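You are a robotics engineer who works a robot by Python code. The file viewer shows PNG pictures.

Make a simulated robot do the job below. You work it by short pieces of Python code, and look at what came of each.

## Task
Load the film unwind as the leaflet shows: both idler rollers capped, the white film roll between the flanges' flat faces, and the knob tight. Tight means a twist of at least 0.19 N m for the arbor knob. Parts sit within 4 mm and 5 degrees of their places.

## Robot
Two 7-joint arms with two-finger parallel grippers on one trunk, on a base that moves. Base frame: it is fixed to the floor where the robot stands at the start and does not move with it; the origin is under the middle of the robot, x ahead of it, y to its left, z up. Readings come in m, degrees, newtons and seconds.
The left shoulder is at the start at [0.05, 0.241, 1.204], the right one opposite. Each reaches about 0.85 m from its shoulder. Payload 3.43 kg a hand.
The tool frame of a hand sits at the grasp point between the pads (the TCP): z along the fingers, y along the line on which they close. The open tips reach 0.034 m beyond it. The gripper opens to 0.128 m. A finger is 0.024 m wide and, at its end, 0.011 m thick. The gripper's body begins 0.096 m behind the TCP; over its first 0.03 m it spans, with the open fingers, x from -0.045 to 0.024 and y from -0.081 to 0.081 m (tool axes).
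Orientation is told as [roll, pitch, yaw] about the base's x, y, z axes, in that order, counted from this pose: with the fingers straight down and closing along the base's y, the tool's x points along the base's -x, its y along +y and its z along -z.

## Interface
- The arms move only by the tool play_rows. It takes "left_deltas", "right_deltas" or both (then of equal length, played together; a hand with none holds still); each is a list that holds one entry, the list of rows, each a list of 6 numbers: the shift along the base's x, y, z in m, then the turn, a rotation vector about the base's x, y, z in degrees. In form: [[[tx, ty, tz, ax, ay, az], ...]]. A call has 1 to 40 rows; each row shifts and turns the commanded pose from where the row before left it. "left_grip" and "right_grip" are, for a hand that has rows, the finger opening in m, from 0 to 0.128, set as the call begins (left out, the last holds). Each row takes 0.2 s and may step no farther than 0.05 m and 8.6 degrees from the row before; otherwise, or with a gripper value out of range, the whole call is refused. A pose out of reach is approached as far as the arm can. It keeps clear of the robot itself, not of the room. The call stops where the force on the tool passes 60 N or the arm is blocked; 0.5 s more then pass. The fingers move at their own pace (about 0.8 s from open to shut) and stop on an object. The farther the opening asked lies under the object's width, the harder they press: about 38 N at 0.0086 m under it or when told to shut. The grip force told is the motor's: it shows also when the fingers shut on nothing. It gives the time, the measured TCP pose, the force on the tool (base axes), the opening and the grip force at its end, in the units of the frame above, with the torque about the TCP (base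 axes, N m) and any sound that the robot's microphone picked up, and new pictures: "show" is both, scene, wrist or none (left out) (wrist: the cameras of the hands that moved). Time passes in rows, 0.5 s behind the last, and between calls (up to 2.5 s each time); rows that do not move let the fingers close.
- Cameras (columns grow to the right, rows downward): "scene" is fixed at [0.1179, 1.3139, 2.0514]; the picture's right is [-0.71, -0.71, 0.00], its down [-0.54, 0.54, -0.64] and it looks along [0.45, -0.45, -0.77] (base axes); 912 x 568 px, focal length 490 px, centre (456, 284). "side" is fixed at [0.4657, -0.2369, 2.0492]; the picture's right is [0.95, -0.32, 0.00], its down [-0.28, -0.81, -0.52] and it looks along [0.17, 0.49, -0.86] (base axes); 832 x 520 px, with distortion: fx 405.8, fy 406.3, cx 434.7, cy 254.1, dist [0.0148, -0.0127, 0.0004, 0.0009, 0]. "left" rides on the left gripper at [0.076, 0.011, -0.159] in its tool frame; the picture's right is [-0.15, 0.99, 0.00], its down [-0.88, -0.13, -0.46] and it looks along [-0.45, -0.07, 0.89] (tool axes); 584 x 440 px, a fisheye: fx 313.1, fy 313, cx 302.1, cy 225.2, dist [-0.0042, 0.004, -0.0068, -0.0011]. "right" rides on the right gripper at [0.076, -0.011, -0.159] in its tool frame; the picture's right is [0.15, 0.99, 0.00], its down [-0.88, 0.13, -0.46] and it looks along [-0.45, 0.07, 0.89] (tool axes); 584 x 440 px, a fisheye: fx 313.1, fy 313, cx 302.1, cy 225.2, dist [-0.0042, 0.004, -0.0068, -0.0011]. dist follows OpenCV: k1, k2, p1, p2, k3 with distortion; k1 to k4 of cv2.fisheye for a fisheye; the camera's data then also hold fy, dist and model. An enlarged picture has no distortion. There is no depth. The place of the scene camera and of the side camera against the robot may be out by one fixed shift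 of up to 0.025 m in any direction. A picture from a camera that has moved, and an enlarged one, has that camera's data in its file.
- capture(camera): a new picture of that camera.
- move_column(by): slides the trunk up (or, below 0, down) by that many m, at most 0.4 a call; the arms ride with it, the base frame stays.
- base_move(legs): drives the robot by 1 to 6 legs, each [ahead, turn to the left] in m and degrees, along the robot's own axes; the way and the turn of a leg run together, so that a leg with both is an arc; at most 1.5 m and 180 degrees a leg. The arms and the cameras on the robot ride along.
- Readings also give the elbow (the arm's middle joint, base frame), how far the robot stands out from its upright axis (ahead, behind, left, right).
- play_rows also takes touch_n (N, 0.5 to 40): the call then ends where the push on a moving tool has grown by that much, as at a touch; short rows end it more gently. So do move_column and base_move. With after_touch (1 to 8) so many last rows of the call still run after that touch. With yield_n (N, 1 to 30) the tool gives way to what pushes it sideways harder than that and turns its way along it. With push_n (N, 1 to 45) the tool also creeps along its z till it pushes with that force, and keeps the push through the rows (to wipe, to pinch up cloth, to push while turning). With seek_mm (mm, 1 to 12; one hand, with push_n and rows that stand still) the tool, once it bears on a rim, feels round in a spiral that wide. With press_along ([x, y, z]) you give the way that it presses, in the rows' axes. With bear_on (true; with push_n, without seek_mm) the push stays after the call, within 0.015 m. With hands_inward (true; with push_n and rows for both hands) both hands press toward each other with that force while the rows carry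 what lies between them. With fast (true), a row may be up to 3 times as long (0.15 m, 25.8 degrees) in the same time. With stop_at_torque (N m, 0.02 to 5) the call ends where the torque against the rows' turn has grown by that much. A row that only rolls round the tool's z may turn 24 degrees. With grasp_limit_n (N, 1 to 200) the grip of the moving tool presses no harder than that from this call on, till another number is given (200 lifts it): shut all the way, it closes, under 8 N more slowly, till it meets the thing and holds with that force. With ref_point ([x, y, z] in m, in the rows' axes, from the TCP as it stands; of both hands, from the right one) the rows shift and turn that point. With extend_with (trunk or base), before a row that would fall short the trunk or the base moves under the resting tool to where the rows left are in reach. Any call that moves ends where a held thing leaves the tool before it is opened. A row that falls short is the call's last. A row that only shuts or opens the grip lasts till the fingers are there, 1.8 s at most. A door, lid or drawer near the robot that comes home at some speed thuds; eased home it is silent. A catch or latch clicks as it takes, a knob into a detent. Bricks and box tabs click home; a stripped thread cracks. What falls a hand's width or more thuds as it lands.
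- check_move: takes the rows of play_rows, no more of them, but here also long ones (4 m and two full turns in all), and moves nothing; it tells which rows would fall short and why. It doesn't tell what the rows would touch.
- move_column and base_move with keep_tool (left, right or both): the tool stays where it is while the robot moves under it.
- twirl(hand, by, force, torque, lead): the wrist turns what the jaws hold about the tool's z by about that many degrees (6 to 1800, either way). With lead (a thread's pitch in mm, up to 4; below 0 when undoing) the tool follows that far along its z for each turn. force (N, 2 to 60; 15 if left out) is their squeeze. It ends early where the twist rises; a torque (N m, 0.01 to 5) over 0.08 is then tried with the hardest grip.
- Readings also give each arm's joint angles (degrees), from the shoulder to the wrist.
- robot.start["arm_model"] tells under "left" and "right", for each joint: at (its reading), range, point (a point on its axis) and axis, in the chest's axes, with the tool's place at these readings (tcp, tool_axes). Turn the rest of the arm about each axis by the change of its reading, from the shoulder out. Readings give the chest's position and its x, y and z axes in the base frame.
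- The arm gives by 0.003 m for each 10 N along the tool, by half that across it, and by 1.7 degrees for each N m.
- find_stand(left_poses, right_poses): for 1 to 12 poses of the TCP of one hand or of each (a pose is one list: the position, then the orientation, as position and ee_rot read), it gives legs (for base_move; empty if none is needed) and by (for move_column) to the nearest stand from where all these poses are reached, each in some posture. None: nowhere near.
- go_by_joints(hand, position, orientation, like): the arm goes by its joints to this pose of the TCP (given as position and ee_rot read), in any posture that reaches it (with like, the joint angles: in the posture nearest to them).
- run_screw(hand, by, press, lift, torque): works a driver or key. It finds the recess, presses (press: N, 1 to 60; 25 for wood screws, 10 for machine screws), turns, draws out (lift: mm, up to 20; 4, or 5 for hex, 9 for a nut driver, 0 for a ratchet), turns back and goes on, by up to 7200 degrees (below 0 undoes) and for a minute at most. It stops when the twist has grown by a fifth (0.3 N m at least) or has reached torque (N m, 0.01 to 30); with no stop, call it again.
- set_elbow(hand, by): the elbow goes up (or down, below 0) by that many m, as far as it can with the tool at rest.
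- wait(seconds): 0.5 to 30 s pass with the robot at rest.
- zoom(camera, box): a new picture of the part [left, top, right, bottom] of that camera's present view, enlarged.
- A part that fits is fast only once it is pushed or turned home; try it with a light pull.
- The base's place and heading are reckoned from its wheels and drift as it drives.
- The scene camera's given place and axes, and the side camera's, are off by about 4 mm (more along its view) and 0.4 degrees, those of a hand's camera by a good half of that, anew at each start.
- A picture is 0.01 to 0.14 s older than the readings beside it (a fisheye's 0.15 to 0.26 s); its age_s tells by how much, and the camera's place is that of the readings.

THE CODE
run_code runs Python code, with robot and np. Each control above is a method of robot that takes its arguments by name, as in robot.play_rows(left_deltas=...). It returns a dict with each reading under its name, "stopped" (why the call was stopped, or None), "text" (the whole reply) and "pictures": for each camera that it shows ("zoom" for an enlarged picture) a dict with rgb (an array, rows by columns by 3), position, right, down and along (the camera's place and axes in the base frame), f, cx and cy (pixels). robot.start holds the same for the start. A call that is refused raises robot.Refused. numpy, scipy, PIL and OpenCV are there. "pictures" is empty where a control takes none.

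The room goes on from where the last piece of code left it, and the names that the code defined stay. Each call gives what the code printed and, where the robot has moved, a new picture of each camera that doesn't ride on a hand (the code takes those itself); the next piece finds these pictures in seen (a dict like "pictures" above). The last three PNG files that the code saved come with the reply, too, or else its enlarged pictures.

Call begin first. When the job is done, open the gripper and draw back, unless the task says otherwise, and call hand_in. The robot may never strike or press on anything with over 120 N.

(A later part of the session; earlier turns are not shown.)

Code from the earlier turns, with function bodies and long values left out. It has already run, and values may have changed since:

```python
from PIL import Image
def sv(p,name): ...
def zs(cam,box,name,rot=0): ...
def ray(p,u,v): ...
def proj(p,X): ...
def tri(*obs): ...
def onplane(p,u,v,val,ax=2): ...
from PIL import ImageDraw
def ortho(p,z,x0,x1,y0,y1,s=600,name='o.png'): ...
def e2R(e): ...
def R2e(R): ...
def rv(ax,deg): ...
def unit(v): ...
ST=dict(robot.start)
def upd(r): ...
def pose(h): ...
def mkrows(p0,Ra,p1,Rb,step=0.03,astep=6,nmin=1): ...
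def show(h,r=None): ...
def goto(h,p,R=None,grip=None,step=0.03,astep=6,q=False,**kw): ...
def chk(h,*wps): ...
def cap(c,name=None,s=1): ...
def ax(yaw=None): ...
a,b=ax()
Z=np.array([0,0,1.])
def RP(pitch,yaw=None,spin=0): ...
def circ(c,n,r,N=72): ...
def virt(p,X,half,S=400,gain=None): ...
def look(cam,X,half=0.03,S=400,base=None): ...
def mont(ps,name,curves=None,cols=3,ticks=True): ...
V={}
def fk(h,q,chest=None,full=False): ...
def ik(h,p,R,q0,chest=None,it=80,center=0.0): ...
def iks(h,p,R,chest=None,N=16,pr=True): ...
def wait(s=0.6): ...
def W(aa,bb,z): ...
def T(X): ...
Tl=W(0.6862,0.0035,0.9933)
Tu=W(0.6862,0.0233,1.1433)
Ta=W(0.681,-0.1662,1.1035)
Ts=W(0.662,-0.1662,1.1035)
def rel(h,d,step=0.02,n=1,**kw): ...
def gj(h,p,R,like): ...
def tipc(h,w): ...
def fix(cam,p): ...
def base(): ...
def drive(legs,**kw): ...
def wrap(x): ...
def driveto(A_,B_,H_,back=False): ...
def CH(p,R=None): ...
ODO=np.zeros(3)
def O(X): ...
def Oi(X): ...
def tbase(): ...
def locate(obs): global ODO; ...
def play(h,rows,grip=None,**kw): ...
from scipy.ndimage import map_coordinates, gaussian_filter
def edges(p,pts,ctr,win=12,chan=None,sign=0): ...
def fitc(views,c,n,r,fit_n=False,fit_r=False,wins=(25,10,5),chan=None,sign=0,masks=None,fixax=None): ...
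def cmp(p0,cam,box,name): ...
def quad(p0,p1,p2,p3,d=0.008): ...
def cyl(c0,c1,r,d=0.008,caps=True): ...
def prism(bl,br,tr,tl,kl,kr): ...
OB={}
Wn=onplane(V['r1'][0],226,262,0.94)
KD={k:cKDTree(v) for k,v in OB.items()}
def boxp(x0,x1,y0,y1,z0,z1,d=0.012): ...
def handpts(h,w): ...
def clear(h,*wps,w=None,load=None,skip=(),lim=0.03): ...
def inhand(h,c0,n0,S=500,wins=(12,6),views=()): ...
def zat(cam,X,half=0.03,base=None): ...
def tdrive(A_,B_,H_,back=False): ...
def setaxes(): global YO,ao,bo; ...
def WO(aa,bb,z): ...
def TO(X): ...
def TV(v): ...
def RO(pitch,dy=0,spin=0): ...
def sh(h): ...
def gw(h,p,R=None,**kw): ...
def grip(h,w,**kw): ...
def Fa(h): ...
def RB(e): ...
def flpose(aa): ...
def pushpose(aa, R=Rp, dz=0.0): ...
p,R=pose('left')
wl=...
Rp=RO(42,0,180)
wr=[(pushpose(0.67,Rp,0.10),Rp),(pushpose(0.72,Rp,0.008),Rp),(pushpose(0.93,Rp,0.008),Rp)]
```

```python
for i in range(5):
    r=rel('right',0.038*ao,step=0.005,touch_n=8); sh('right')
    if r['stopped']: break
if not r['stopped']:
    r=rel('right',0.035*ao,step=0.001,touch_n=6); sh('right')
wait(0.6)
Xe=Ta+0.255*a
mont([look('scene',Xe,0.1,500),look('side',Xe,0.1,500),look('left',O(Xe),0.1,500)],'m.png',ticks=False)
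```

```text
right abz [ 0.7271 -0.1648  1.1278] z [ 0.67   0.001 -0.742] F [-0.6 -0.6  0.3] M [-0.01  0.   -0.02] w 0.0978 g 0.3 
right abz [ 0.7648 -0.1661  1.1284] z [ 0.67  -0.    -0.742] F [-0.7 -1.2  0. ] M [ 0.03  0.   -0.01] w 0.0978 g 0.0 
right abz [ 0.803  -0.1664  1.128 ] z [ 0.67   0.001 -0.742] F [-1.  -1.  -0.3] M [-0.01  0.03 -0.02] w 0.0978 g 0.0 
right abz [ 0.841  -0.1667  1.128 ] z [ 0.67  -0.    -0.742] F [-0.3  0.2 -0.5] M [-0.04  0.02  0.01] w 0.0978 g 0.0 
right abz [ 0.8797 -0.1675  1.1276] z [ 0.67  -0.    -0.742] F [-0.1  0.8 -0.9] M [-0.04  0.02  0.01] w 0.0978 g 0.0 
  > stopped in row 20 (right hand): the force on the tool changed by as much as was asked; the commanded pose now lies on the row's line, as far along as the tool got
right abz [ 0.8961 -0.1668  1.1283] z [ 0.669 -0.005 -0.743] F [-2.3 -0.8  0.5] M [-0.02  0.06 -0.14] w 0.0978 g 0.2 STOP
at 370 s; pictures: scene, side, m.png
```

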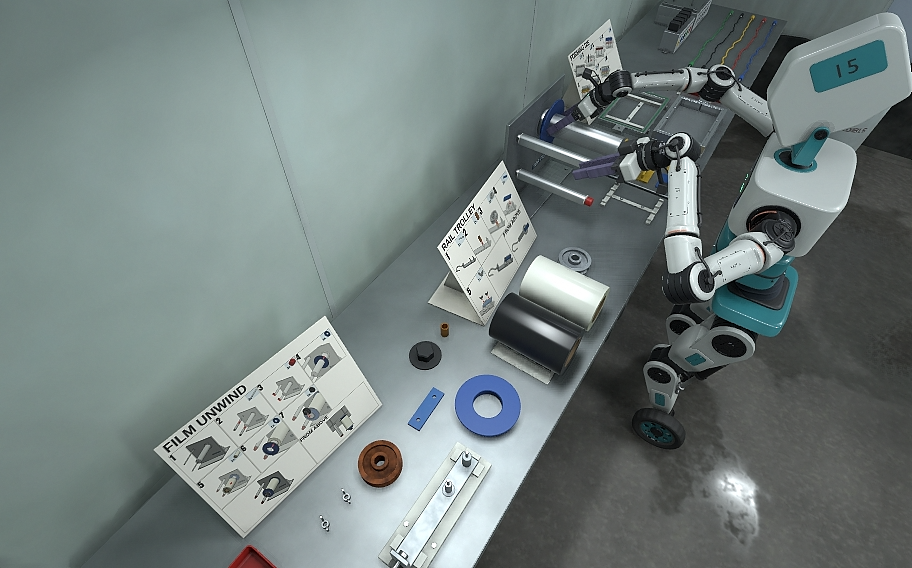

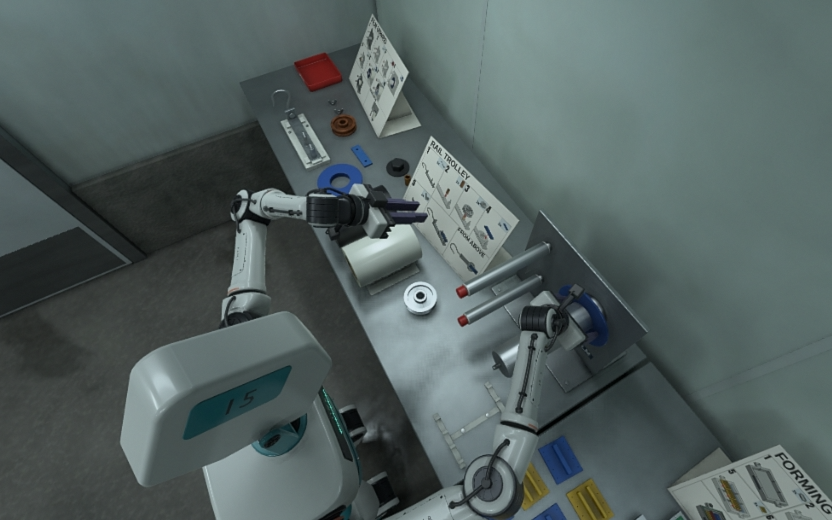

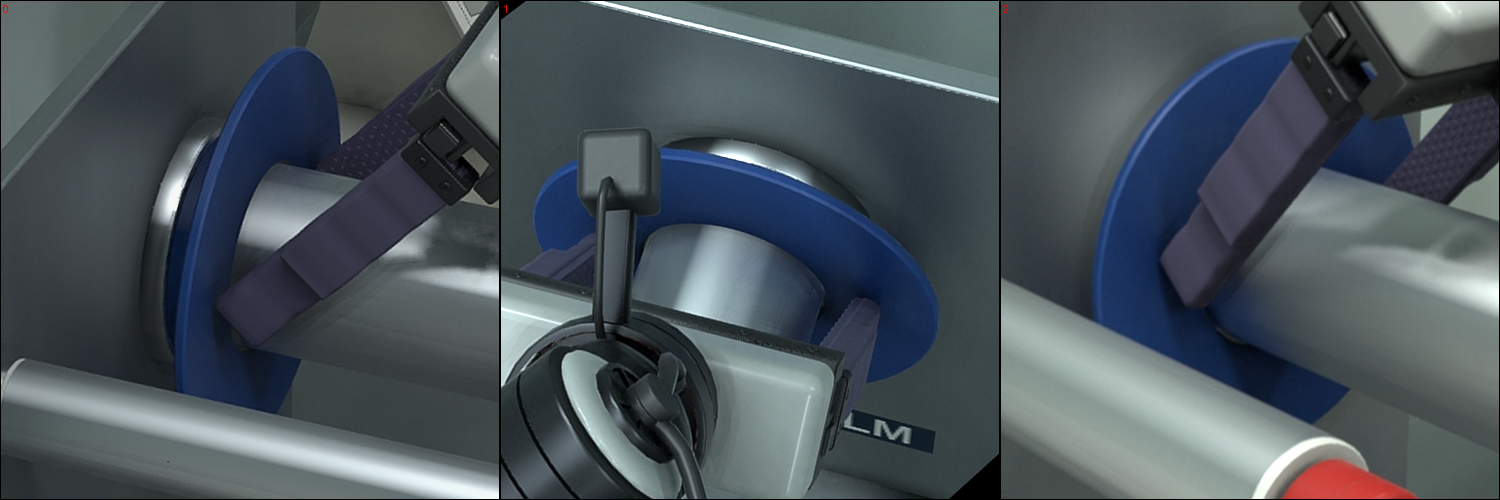

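```python
rel('right',0.003*ao,n=3); sh('right')
rel('right',-0.015*ao,step=0.005)
p,R=pose('right')
wr=[(p-0.12*ao+0.03*Z,R),(WO(0.68,-0.22,1.24),R),(WO(0.66,-0.34,1.26),RO(55,0,90)),(WO(0.66,-0.36,1.26),RO(55,0,0))]
chk('right',*wr); clear('right',*wr)
for w_ in wr: goto('right',*w_,q=True,step=0.025)
sh('right'); print(ST['right_joint angles'])
drive([[-0.23,0]]); wait(0.6); print(tbase())
L=[look('right',O(Ts),0.05),look('left',O(Ts),0.05),look('left',O(Tl)-0.009*ao,0.05),look('right',O(Tu)-0.009*ao,0.05),look('scene',Xe,0.06),look('left',O(Wn),0.1)]
mont(L,'m.png')
```

```text
right abz [ 0.8963 -0.1652  1.1287] z [ 0.664 -0.004 -0.748] F [-8.2 -1.   0.7] M [-0.03  0.15 -0.32] w 0.0978 g 0.0 
17 rows: right hand would fall short: row 10, 11, 12, 13, 14, 15, 16, 17 (row 10: joint 7 at its end (1 is at the shoulder); short by 0.019 m and 14.0 degrees; another posture of the arm reaches the last pose; with extend_with the robot looks for a place from which the rows are in reach)
clearance<30 mm: {'body/arbor': (0.029, 0), 'fing/arbor': (0.008, 0)}
  > right hand out of reach, approached as far as the arm can: row 12 (row 12: joint 7 at its end (1 is at the shoulder); short by 0.005 m and 3.0 degrees)
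  > right hand out of reach, approached as far as the arm can: row 1 (row 1: joint 1, 7 at its end (1 is at the shoulder); short by 0.003 m and 5.0 degrees)
right abz [ 0.6627 -0.303   1.2524] z [ 0.789 -0.042 -0.613] F [ 0.5  0.5 -0.4] M [-0.02  0.   -0.05] w 0.0978 g 0.1 
[169.2, 38.4, -142.3, 121.2, 91.3, -52.7, -172.6]
  > stands out: [0.567, 0.28, 0.59, 0.496]
  > stops so far: 1
base a,b,hd [-0.0016 -0.0936  0.9   ] stop None
[-0.0693 -0.0835  0.3268]
Traceback (most recent call last):
  File "code78", line 10, in <module>
    L=[look('right',O(Ts),0.05),look('left',O(Ts),0.05),look('left',O(Tl)-0.009*ao,0.05),look('right',O(Tu)-0.009*ao,0.05),look('scene',Xe,0.06),look('left',O(Wn),0.1)]
                                                                                         ~~~~^^^^^^^^^^^^^^^^^^^^^^^^^^^^^
  File "code10", line 26, in look
    return virt(zat(cam,X,half*1.15,base),X,half,S)
                ~~~^^^^^^^^^^^^^^^^^^^^^^
  File "code62", line 7, in zat
    return fix(cam,robot.zoom(camera=cam,box=box)['pictures']['zoom'])
                   ~~~~~~~~~~^^^^^^^^^^^^^^^^^^^^
Refused: -66 is not a number from 0 to 440
at 381 s; pictures: scene, side, 629_zoom.png, 631_zoom.png, 633_zoom.png
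```

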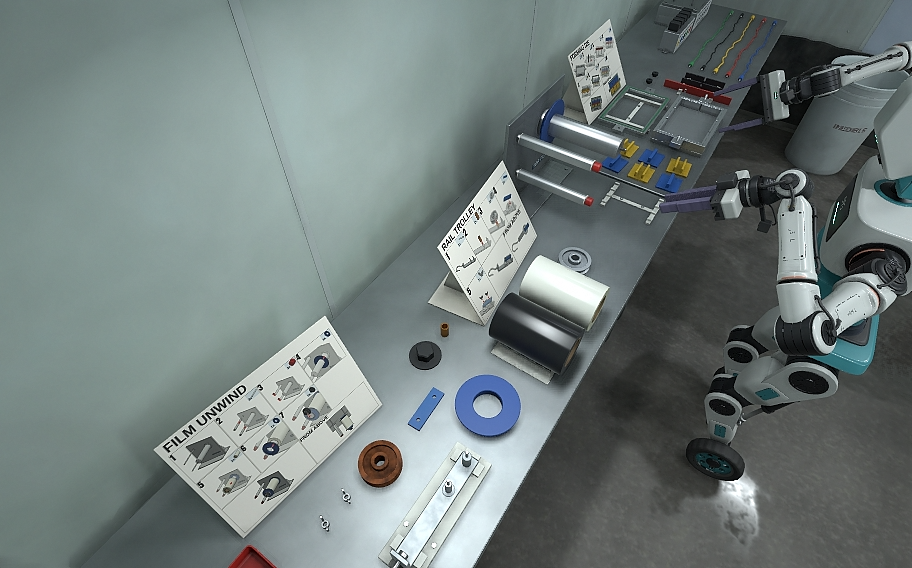

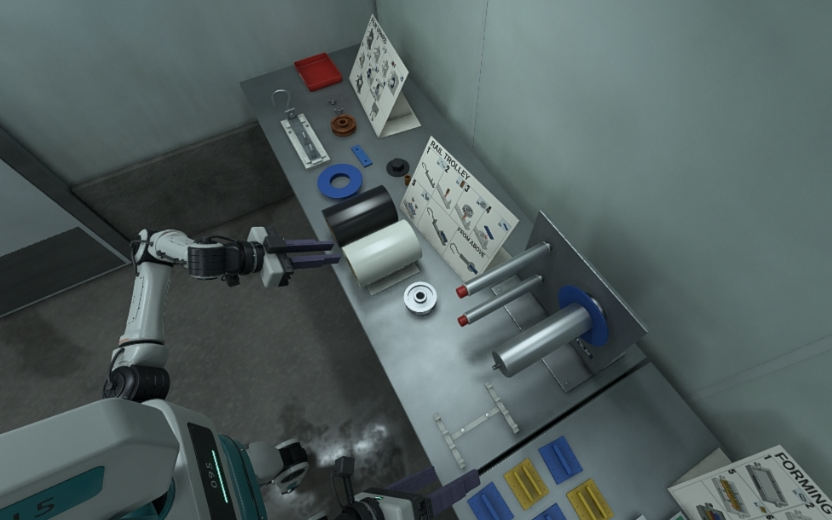

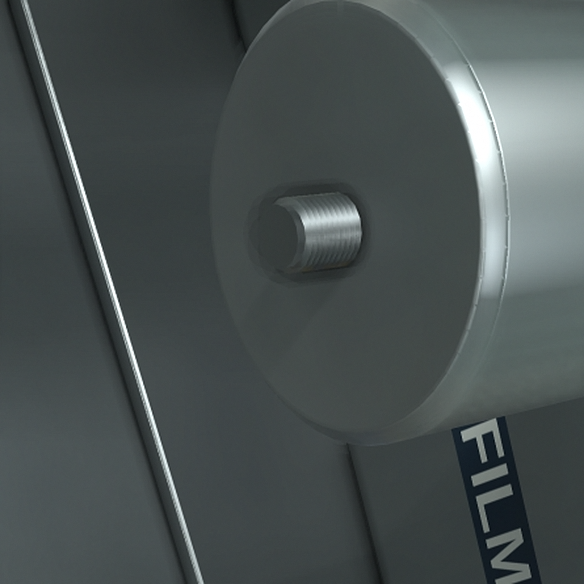

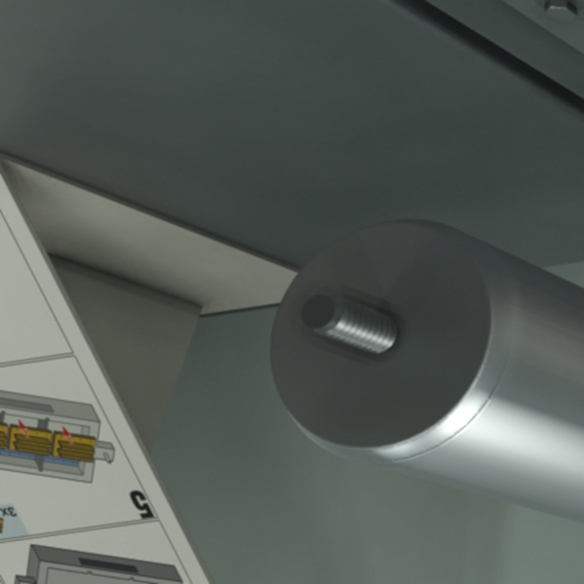

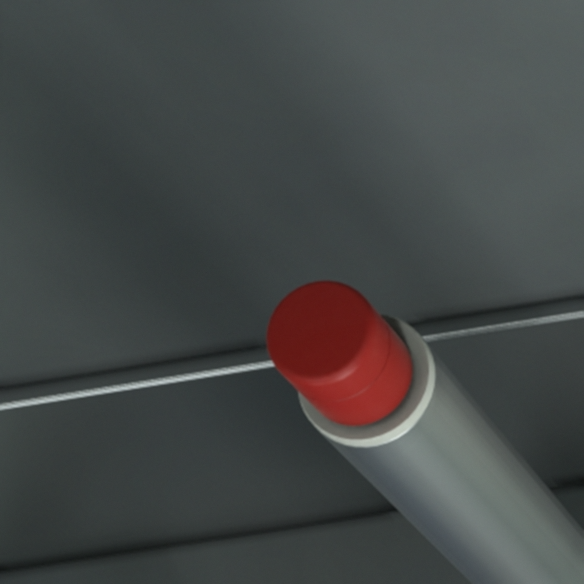

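```python
def run(h,*wps,load=None,skip=(),w=None,force=False,**kw):
    r=chk(h,*wps); clear(h,*wps,load=load,skip=skip,w=w)
    if 'every row is in reach' not in r['text'] and not force: print('NOT RUN'); return None
    for w_ in wps:
        r=goto(h,*w_,q=True,**kw)
        if r['stopped']: break
    wait(0.6); ST['stopped']=r['stopped']; sh(h); print('   J',ST[h+'_joint angles'],'elbow',TO(np.array(ST[h+'_elbow'])).round(2)); return r
pr=WO(0.47,-0.32,1.24)
run('right',(pr,RO(55,0,175)),(pr,RO(55,0,-90)),(pr,RO(60,10,0)),step=0.025,astep=8)
CapL=Tl-0.007*a; CapU=Tu-0.007*a
L=[look('right',O(Ts),0.04),look('left',O(Ts),0.04),look('left',O(CapL),0.04),look('right',O(CapL),0.04),look('scene',Xe,0.06),look('side',Xe,0.06)]
mont(L,'m.png')
```

```text
18 rows: every row is in reach
clearance<30 mm: {}
right abz [ 0.4705 -0.3196  1.2373] z [ 0.85   0.152 -0.505] F [ 0.9  0.7 -0.2] M [-0.   -0.01 -0.04] w 0.0978 g 0.0 
   J [132.4, 64.2, -106.0, 122.7, 69.7, -60.9, 57.4] elbow [ 0.1 -0.6  1.3]
at 389 s; pictures: scene, side, m.png
```

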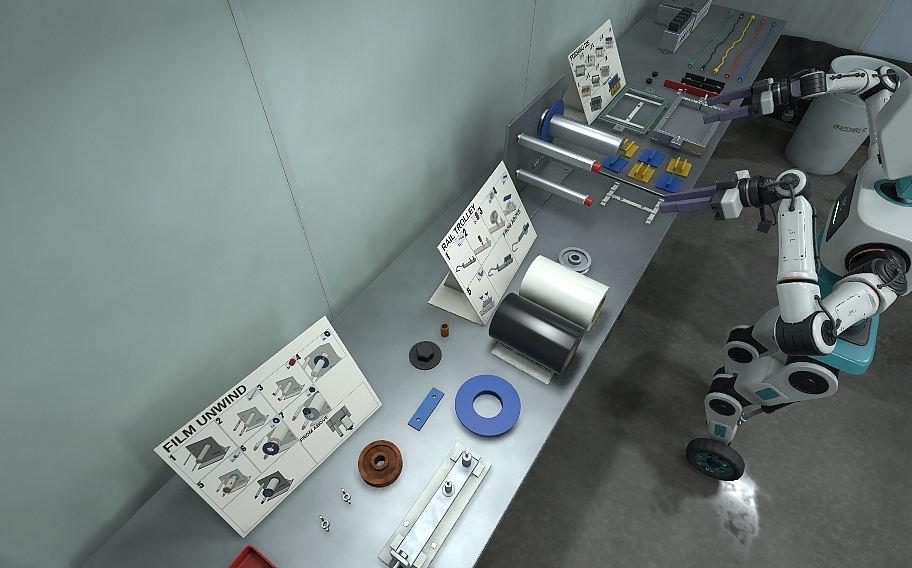

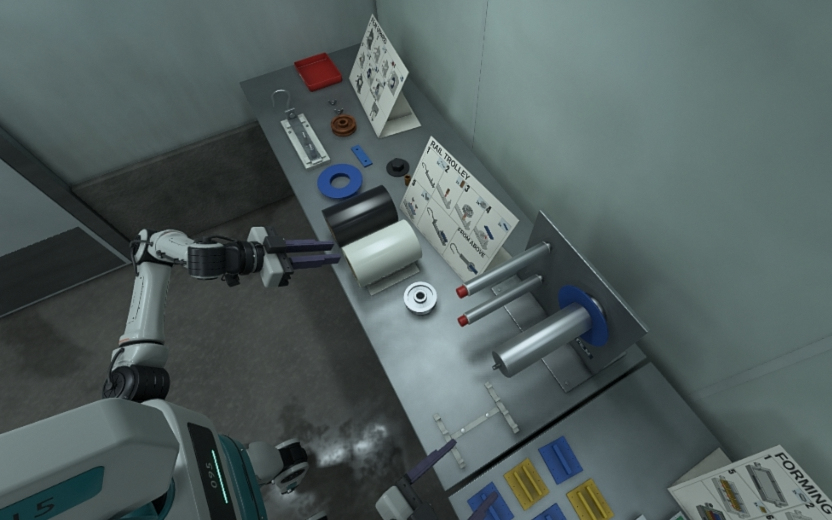

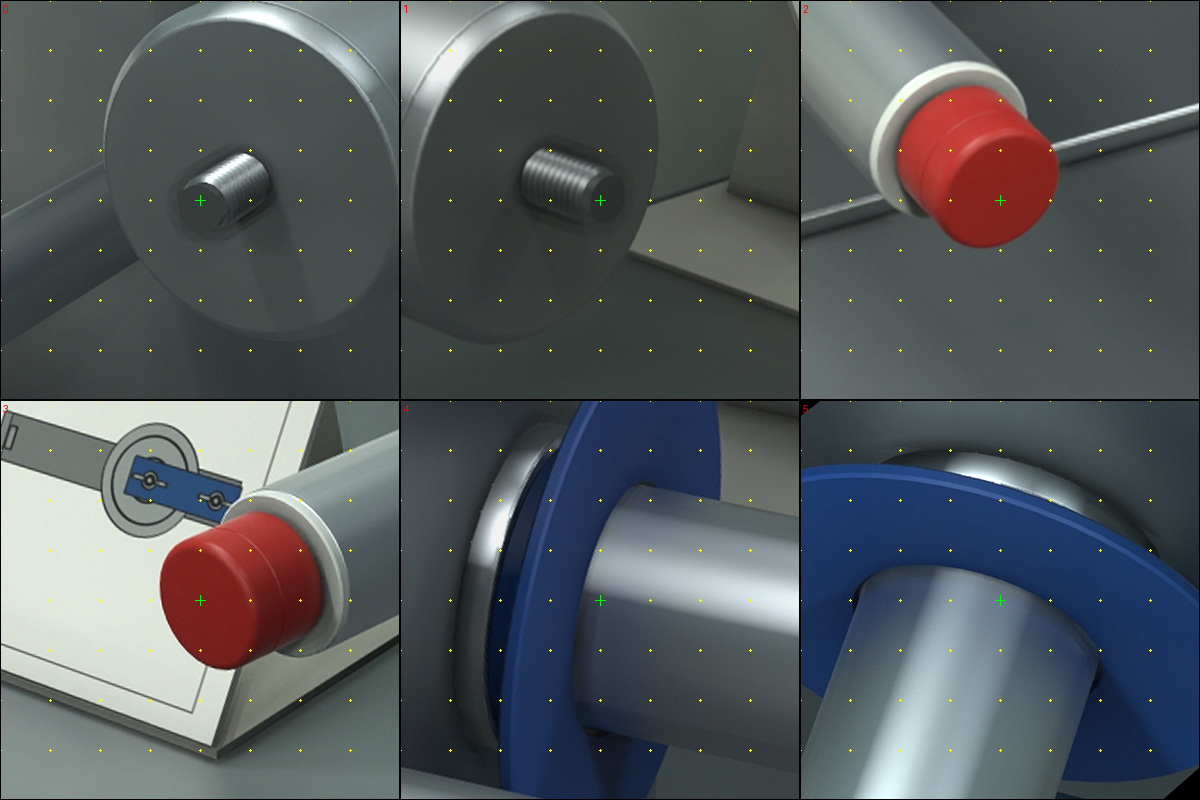

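```python
locate([(Ts,L[0],201,204),(Ts,L[1],206,198),(CapL,L[2],197,187),(CapL,L[3],206,203)]); setaxes()
run('left',(WO(0.42,0.27,1.08),RO(65,0,0)),grip=0.128,step=0.025)
V['w1']=look('left',O(Wn),0.1,500)
Rr=RO(90,0,90)
run('left',(WO(0.42,0.35,1.0),Rr),step=0.025)
V['w2']=look('left',O(Wn),0.1,500)
V['w3']=look('right',O(Wn)+0.11*ao,0.16,500)
mont([V['w1'],V['w2'],V['w3']],'m.png',curves=[circ(O(Wn),ao,0.07,200)])
```

```text
ODO [ 0.0669  0.0142 -0.4042] res mm [0.4 0.5 1.5 1.2] true base [-0.0696 -0.0954  1.3042]
3 rows: every row is in reach
clearance<30 mm: {}
left abz [0.419  0.2708 1.0789] z [ 0.908 -0.004 -0.419] F [0.2 0.7 0.9] M [ 0.01 -0.01  0.03] w 0.1281 g 0.0 
   J [77.9, 94.4, -84.0, 137.1, 27.1, -44.6, 70.2] elbow [-0.03  0.46  1.21]
7 rows: every row is in reach
clearance<30 mm: {}
left abz [0.421  0.3516 1.001 ] z [ 1.     0.004 -0.   ] F [-0.3  0.2  0.1] M [ 0.01 -0.01  0.04] w 0.1281 g 0.0 
   J [57.0, 91.6, -100.2, 116.8, -66.8, -48.1, 56.2] elbow [-0.02  0.45  1.19]
at 397 s; pictures: scene, side, m.png
```

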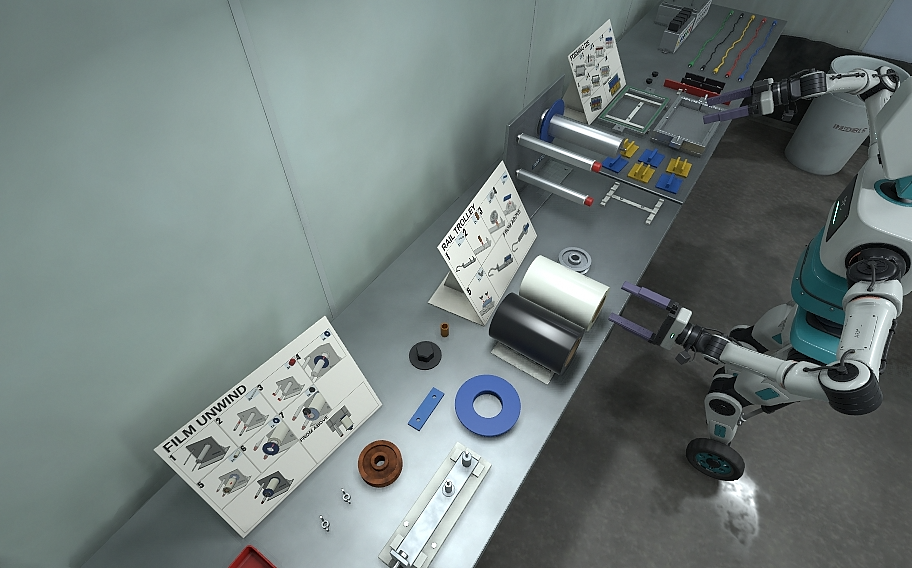

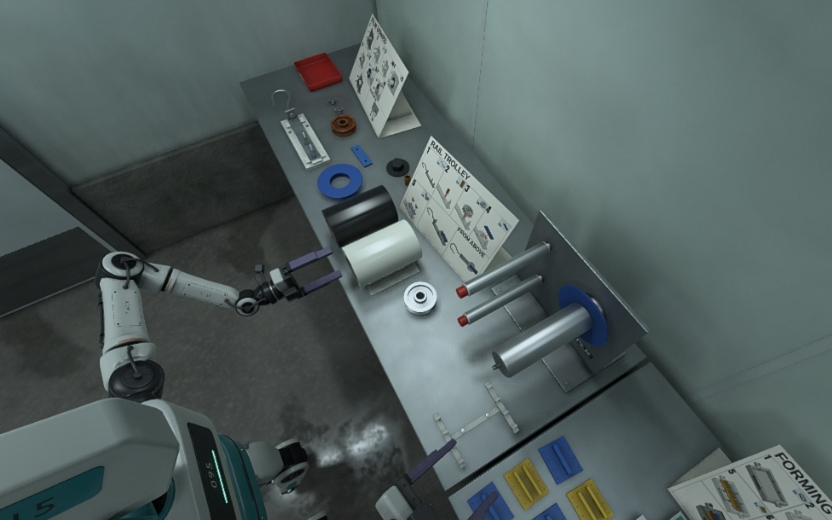

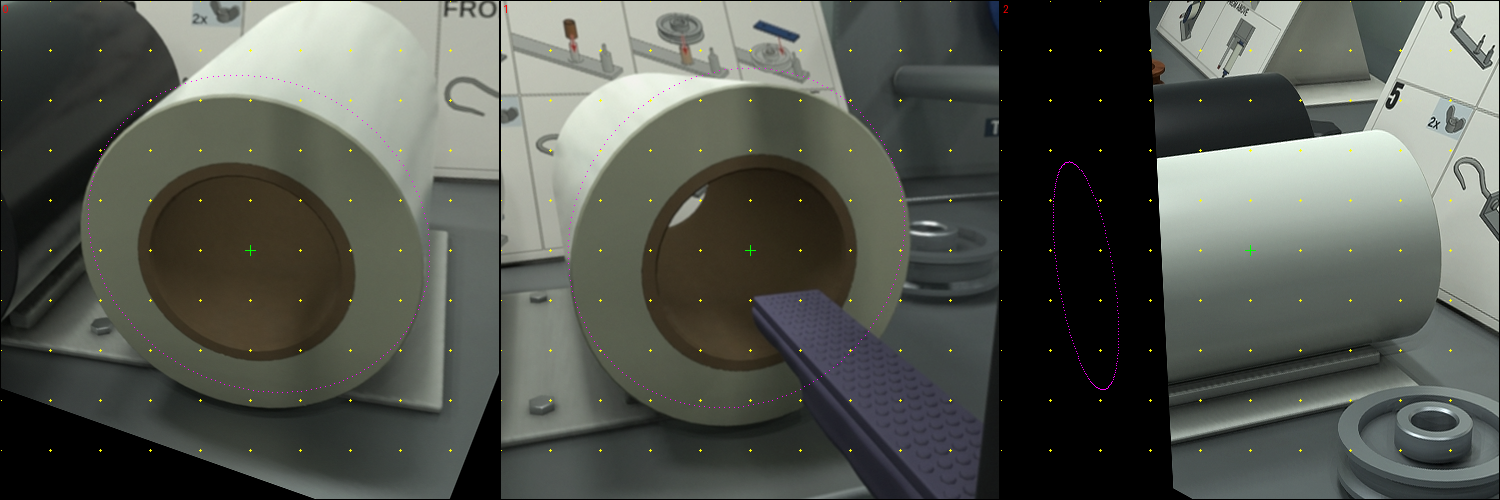

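```python
c_=O(Wn)-0.007*Z
cW,_,rc=fitc([V['w1'],V['w2']],c_,ao,0.044,fit_r=True,wins=(10,5),chan=[-0.3,1,0],sign=1)
cW2,_,ro=fitc([V['w1'],V['w2']],cW,ao,0.07,fit_r=True,wins=(6,4))
print(TO(cW),TO(cW2))
# true place from the picture taken before any drive
ct,_,_=fitc([V['r1'][0]],Wn+(cW[2]-Wn[2])*Z+0.005*a,a,rc,wins=(15,8,4),chan=[-0.3,1,0],sign=1,fixax=Z)
print('true',T(ct), 'heading diff',np.degrees(np.arctan2(*(cW-O(Ts))[[1,0]])-np.arctan2(*(ct-Ts)[[1,0]])),np.linalg.norm(cW-O(Ts)),np.linalg.norm(ct-Ts))
vs=look('scene',ct+0.11*a,0.16,500); vd=look('side',ct+0.11*a,0.16,500)
mont([V['w1'],V['w2']],'m.png',curves=[circ(cW,ao,rc,100),circ(cW,ao,0.07,200),circ(cW,ao,0.0385,100)],ticks=False)
mont([vs,vd],'m2.png',curves=[circ(ct,a,0.07,200),circ(ct+0.22*a,a,0.07,200)])
```

```text
fit c [0.4822 0.4466 0.9355] n [0.9836 0.1804 0.    ] r 0.0441 med res mm 0.19 170
fit c [0.4827 0.4467 0.9357] n [0.9836 0.1804 0.    ] r 0.0693 med res mm 0.30 172
[0.4865 0.3504 0.9355] [0.487  0.3504 0.9357]
fit c [0.4187 0.4359 0.9355] n [0.9823 0.1874 0.    ] r 0.0441 med res mm 0.16 90
true [0.493  0.3497 0.9355] heading diff 0.2213365197432716 0.5681112006554694 0.5655891591106094
at 397 s; pictures: m.png, m2.png
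```

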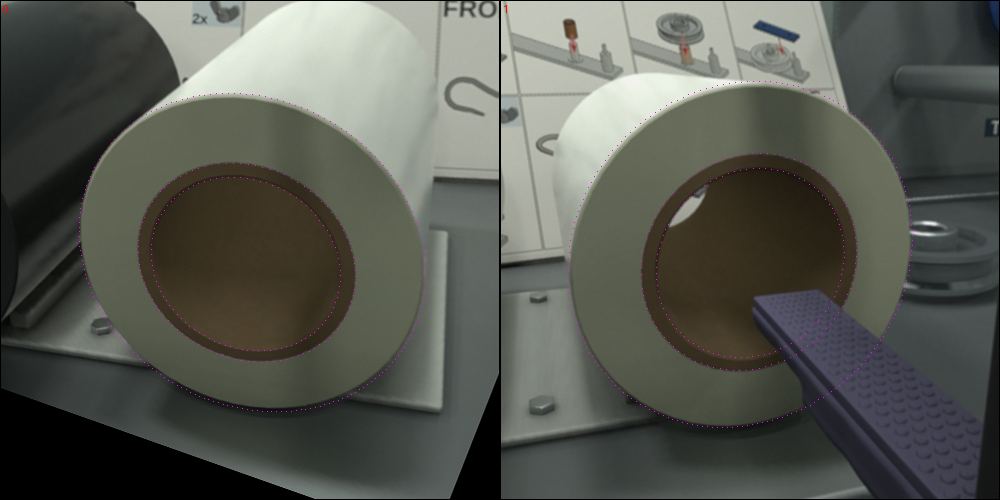

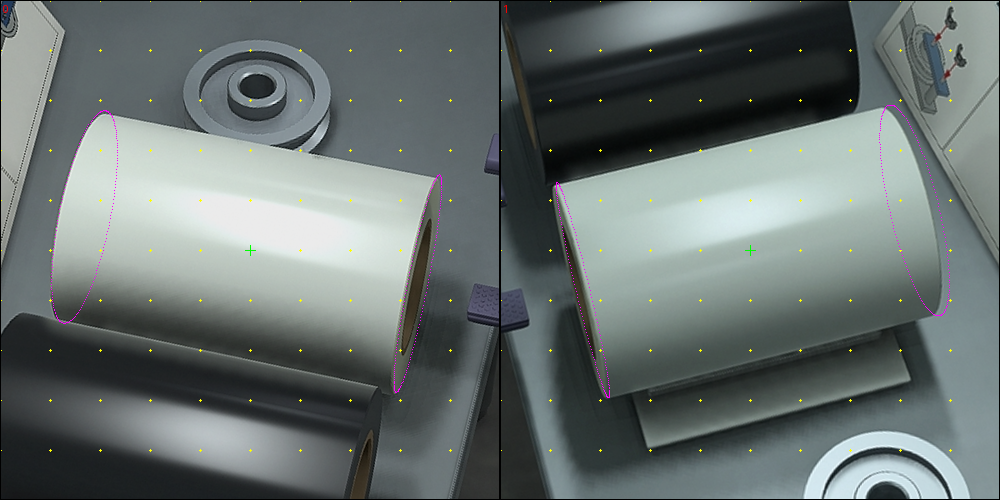

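```python
def settheta(th,X):
    Y=O(X); ODO[2]=th; ODO[:2]+=(Y-O(X))[:2]; setaxes()
settheta(0.35,Ts); print(tbase(),TO(cW))
Rr=RO(90,0,90)
gR=cW+0.0533*Z+(0.085-0.034)*ao
rollpts=cyl(Rr.T@(cW-gR),Rr.T@(cW+0.22*ao-gR),0.07,0.012)
pin=O(Ta)+(gR-cW)-0.25*ao
chk('left',(gR-0.1*ao,Rr),(gR,Rr),(gR+0.09*Z,Rr),(gR+0.15*Z-0.11*ao,Rr),(pin-0.02*ao+0.2*bo,Rr),(pin,Rr),(pin+0.16*ao,Rr))
gw('left',gR-0.1*ao,Rr,grip=0.06,step=0.01)
r=gw('left',gR,Rr,step=0.005,touch_n=4)
mont([look('left',cW+0.04*Z,0.06,500),look('scene',Oi(cW)+0.04*Z,0.09,500)],'m.png',ticks=False)
```

```text
[-0.0687 -0.0858  0.55  ] [0.4933 0.3526 0.9355]
16 rows: every row is in reach
left abz [0.4448 0.3513 0.9883] z [ 1.    -0.003  0.002] F [ 0.  -0.4 -0.2] M [ 0.02  0.01 -0.01] w 0.0599 g 0.0 
   err mm [ 0.5 -1.3 -0.5] J [56.7, 87.6, -100.0, 113.4, -65.5, -49.0, 55.5]
left abz [0.5432 0.3515 0.9884] z [ 1.    -0.003  0.002] F [-0.3 -0.1  0. ] M [-0.02  0.02  0.01] w 0.0599 g 0.0 
   err mm [-1.1 -1.2 -0.4] J [60.2, 73.7, -93.9, 96.2, -60.0, -39.8, 54.1]
at 404 s; pictures: scene, side, m.png
```

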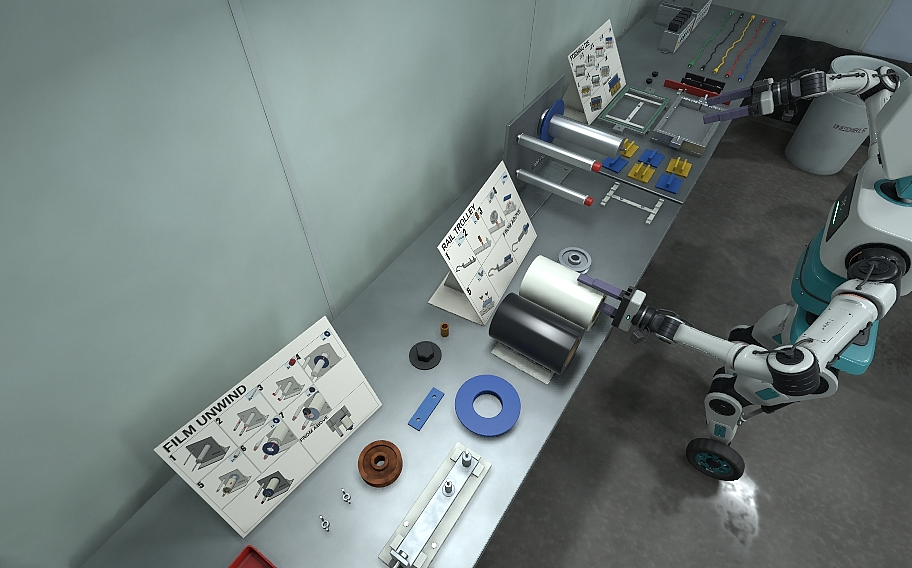

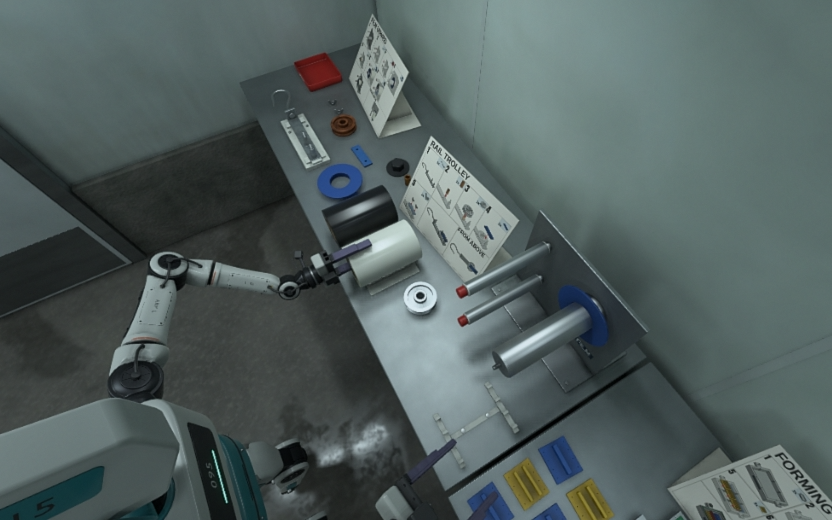

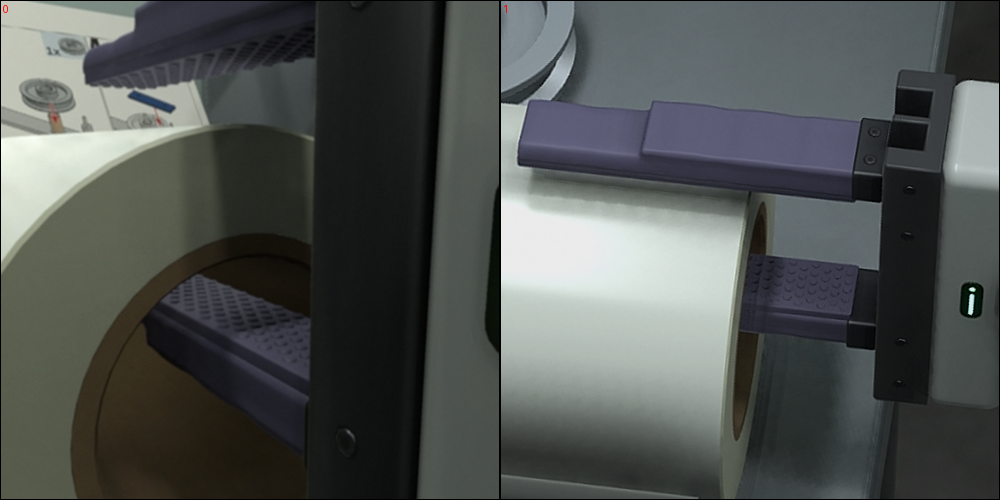

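```python
rel('left',0.001*bo+0.002*ao)
grip('left',0.0); wait(0.6); sh('left')
pgR,RgR=pose('left')
for i in range(3):
    r=rel('left',0.009*Z,step=0.002); sh('left')
wait(1.0); sh('left')
dz=pose('left')[0][2]-pgR[2]
vs=look('scene',ct+0.11*a+dz*Z,0.16,500); vr=look('right',cW+0.13*ao+dz*Z,0.16,500)
mont([vs],'m2.png',curves=[circ(ct+dz*Z,a,0.07,200),circ(ct+0.22*a+dz*Z,a,0.07,200)],ticks=False)
mont([vr,look('left',cW+0.04*Z+dz*Z,0.06,500)],'m.png',curves=[circ(cW+dz*Z,ao,0.07,200),circ(cW+0.22*ao+dz*Z,ao,0.07,200)],ticks=False)
```

```text
left abz [0.5457 0.3539 0.9862] z [ 1.     0.003 -0.   ] F [-2.6 -0.3  0. ] M [-0.07 -0.12 -0.18] w 0.033 g 38.4 
left abz [0.5457 0.3539 0.9862] z [ 1.     0.003 -0.   ] F [-1.9 -0.8  0.1] M [-0.09 -0.07 -0.15] w 0.033 g 37.5 
left abz [0.5466 0.3545 0.9903] z [ 1.    -0.001 -0.026] F [  0.6  -0.8 -16.9] M [-0.05  0.57 -0.05] w 0.033 g 37.6 
left abz [0.5467 0.3556 0.9943] z [ 0.999 -0.004 -0.047] F [  0.4   0.2 -21.2] M [0.04 1.23 0.01] w 0.033 g 37.8 
left abz [0.547 0.354 1.006] z [ 1.    -0.006 -0.03 ] F [  0.2   0.1 -22.2] M [0.03 1.34 0.06] w 0.0328 g 37.7 
left abz [0.5449 0.3538 1.0056] z [ 1.    -0.001 -0.019] F [ -0.4  -0.  -23.1] M [-0.03  1.26  0.  ] w 0.0328 g 38.0
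at 411 s; pictures: scene, side, m2.png, m.png
```

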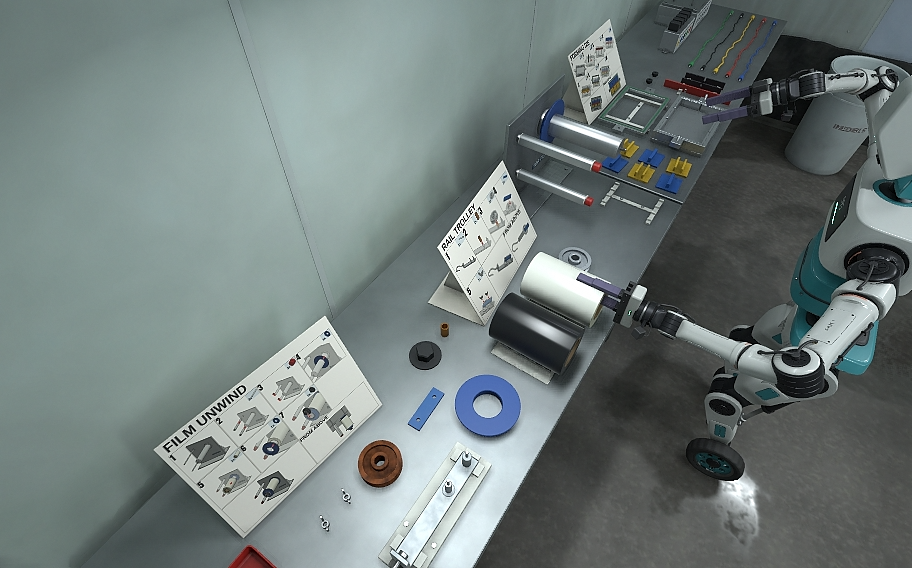

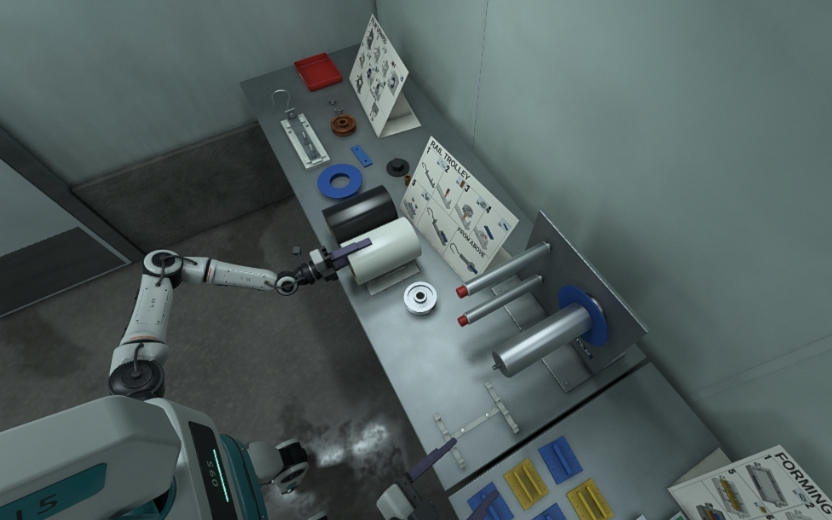

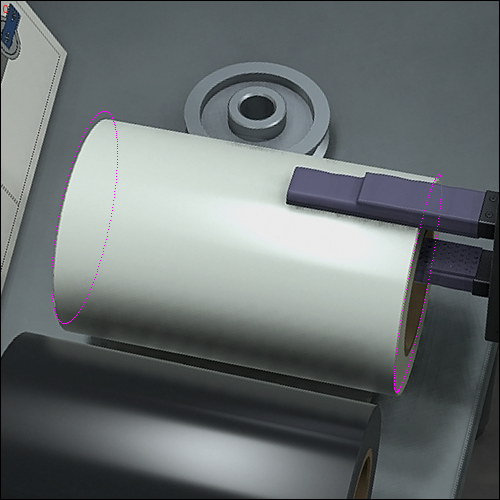

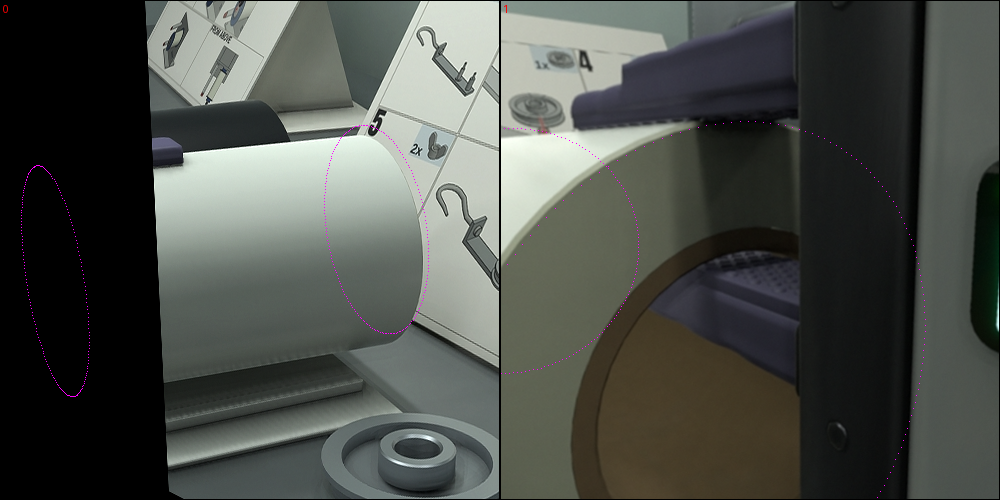

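```python
run('right',(WO(0.55,-0.40,1.17),RO(60,35)),(WO(0.62,-0.38,1.11),RO(58,55)),grip=0.128,step=0.025)
pin=O(Ta)+(gR-cW)-0.265*ao+0.006*Z
wl=[(gR+0.10*Z-0.02*ao,Rr),(gR+0.165*Z-0.12*ao,Rr),(pin+0.2*bo-0.005*ao,Rr),(pin,Rr)]
OB.pop('white'); KD.pop('white')
run('left',*wl,load=rollpts,step=0.01,astep=3)
```

```text
4 rows: every row is in reach
clearance<30 mm: {}
right abz [ 0.6209 -0.3801  1.1076] z [ 0.485  0.691 -0.536] F [ 0.9  0.2 -0.4] M [ 0.01 -0.02  0.  ] w 0.1277 g 0.1 
   J [96.3, 48.7, -94.4, 52.8, 142.6, -59.3, -64.1] elbow [ 0.2  -0.55  1.22]
11 rows: every row is in reach
clearance<30 mm: {'load/black': (0.017, 0), 'load/arbor': (0.026, 3)}
left abz [ 0.4657 -0.1653  1.1621] z [ 1.    -0.003  0.005] F [ -0.8   0.2 -21.8] M [0.04 1.31 0.  ] w 0.0328 g 38.2 
   J [77.2, -1.0, -86.8, 104.7, -13.7, -104.1, -6.6] elbow [0.29 0.13 1.13]
at 434 s; pictures: scene, side
```

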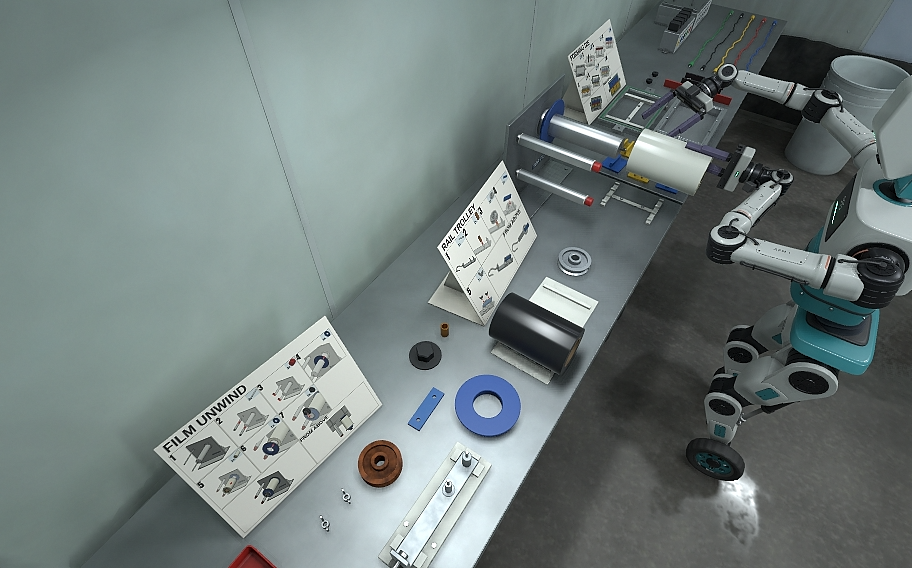

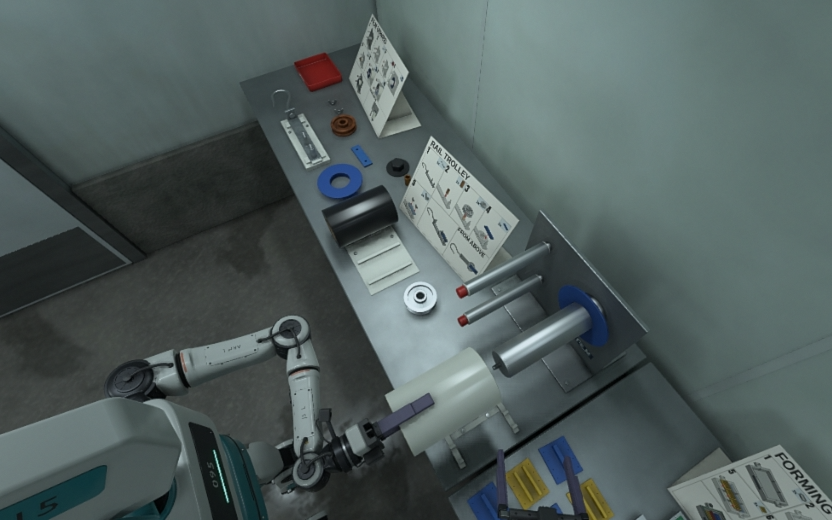

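```python
def cyloff(p,c,n,r,ss,win=0.008):
    o=np.array(p['position']); g=gaussian_filter(p['rgb'].astype(float),(1,1,0)); out=[]; dots=[]
    v=(o-c)-n*((o-c)@n); D=np.linalg.norm(v); v/=D; w=np.cross(n,v)
    if (w[2]<0 and abs(w[2])>0.5) or (abs(w[2])<=0.5 and w@b<0): w=-w
    th=np.arcsin(r/D)
    for s in ss:
        res=[]
        for sg in(1,-1):
            dd=np.linspace(-win,win,81); ang=sg*th+dd/D
            P_=np.array([c+n*s+v*D+(-v*np.cos(t)+w*np.sin(t))*np.sqrt(D*D-r*r) for t in ang]); uv=proj(p,P_)
            if uv.min()<2 or uv.max()>g.shape[0]-3: res.append(np.nan); continue
            val=np.stack([map_coordinates(g[...,k],[uv[:,1]-0.5,uv[:,0]-0.5],order=1) for k in range(3)],1)
            i=np.argmax(np.linalg.norm(np.gradient(val,axis=0),axis=1)); res.append(dd[i]); dots.append(P_[i][None])
        out.append((s,(res[0]+res[1])/2*1000,(res[0]-res[1])/2*1000))
    return np.array(out),w,dots
def rollcheck(front):
    vs=[('right',look('right',O(Ta)-0.05*ao,0.17,700),O(Ta),ao),('side',look('side',Ta-0.05*a,0.2,700),Ta,a),('scene',look('scene',Ta-0.05*a,0.2,700),Ta,a)]
    ims=[]
    for nm,v,c,n in vs:
        A1,w,d1=cyloff(v,c,n,0.0375,np.linspace(max(0.015,front+0.02),max(0.11,front+0.07),6),0.007); A2,w,d2=cyloff(v,c,n,0.07,np.linspace(front-0.015,front-0.19,8),0.011)
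        print(nm,'w',T(w).round(2),'arbor',A1[:,1].round(1),'dr',A1[:,2].round(1)); print('      roll',A2[:,1].round(1),'dr',A2[:,2].round(1))
        im=Image.fromarray(v['rgb']); d=ImageDraw.Draw(im)
        for X in d1+d2: u,vv=proj(v,X); d.ellipse([u-3,vv-3,u+3,vv+3],outline=(255,0,255))
        ims.append(np.array(im.resize((500,500))))
    Image.fromarray(np.hstack(ims)).save('m.png')
rollcheck(-0.045)
```

```text
right w [-0.    0.07  1.  ] arbor [-2.4 -2.3 -2.4 -2.  -1.7 -1.8] dr [-0.9 -0.9 -0.6 -0.4  0.   0.3]
      roll [ 9.4  9.2 -7.8 -4.5  8.9  0.3  nan  nan] dr [ 1.4  1.2 -1.2  2.1  1.5  6.3  nan  nan]
side w [0.   0.99 0.16] arbor [2.2 2.  2.2 2.3 2.4 2.4] dr [-0.6 -0.8 -0.6 -0.5 -0.8 -0.7]
      roll [ 0.5 -1.4 -0.7 -0.6 -0.8  0.5  5.4  nan] dr [ 0.   1.6  1.2  0.8  1.1  0.  -5.1  nan]
scene w [ 0.   -0.55  0.83] arbor [-1.4 -1.6 -1.5 -1.4 -1.5 -1.1] dr [-0.5 -0.4 -0.1 -0.3 -0.3 -0.3]
      roll [ 3.3  3.4  3.2  8.2  2.6 -0.6 -5.4 -1. ] dr [ 5.8  5.6  5.4  0.3  5.6 -8.2 -3.7 -8.4]
at 434 s; pictures: m.png
```

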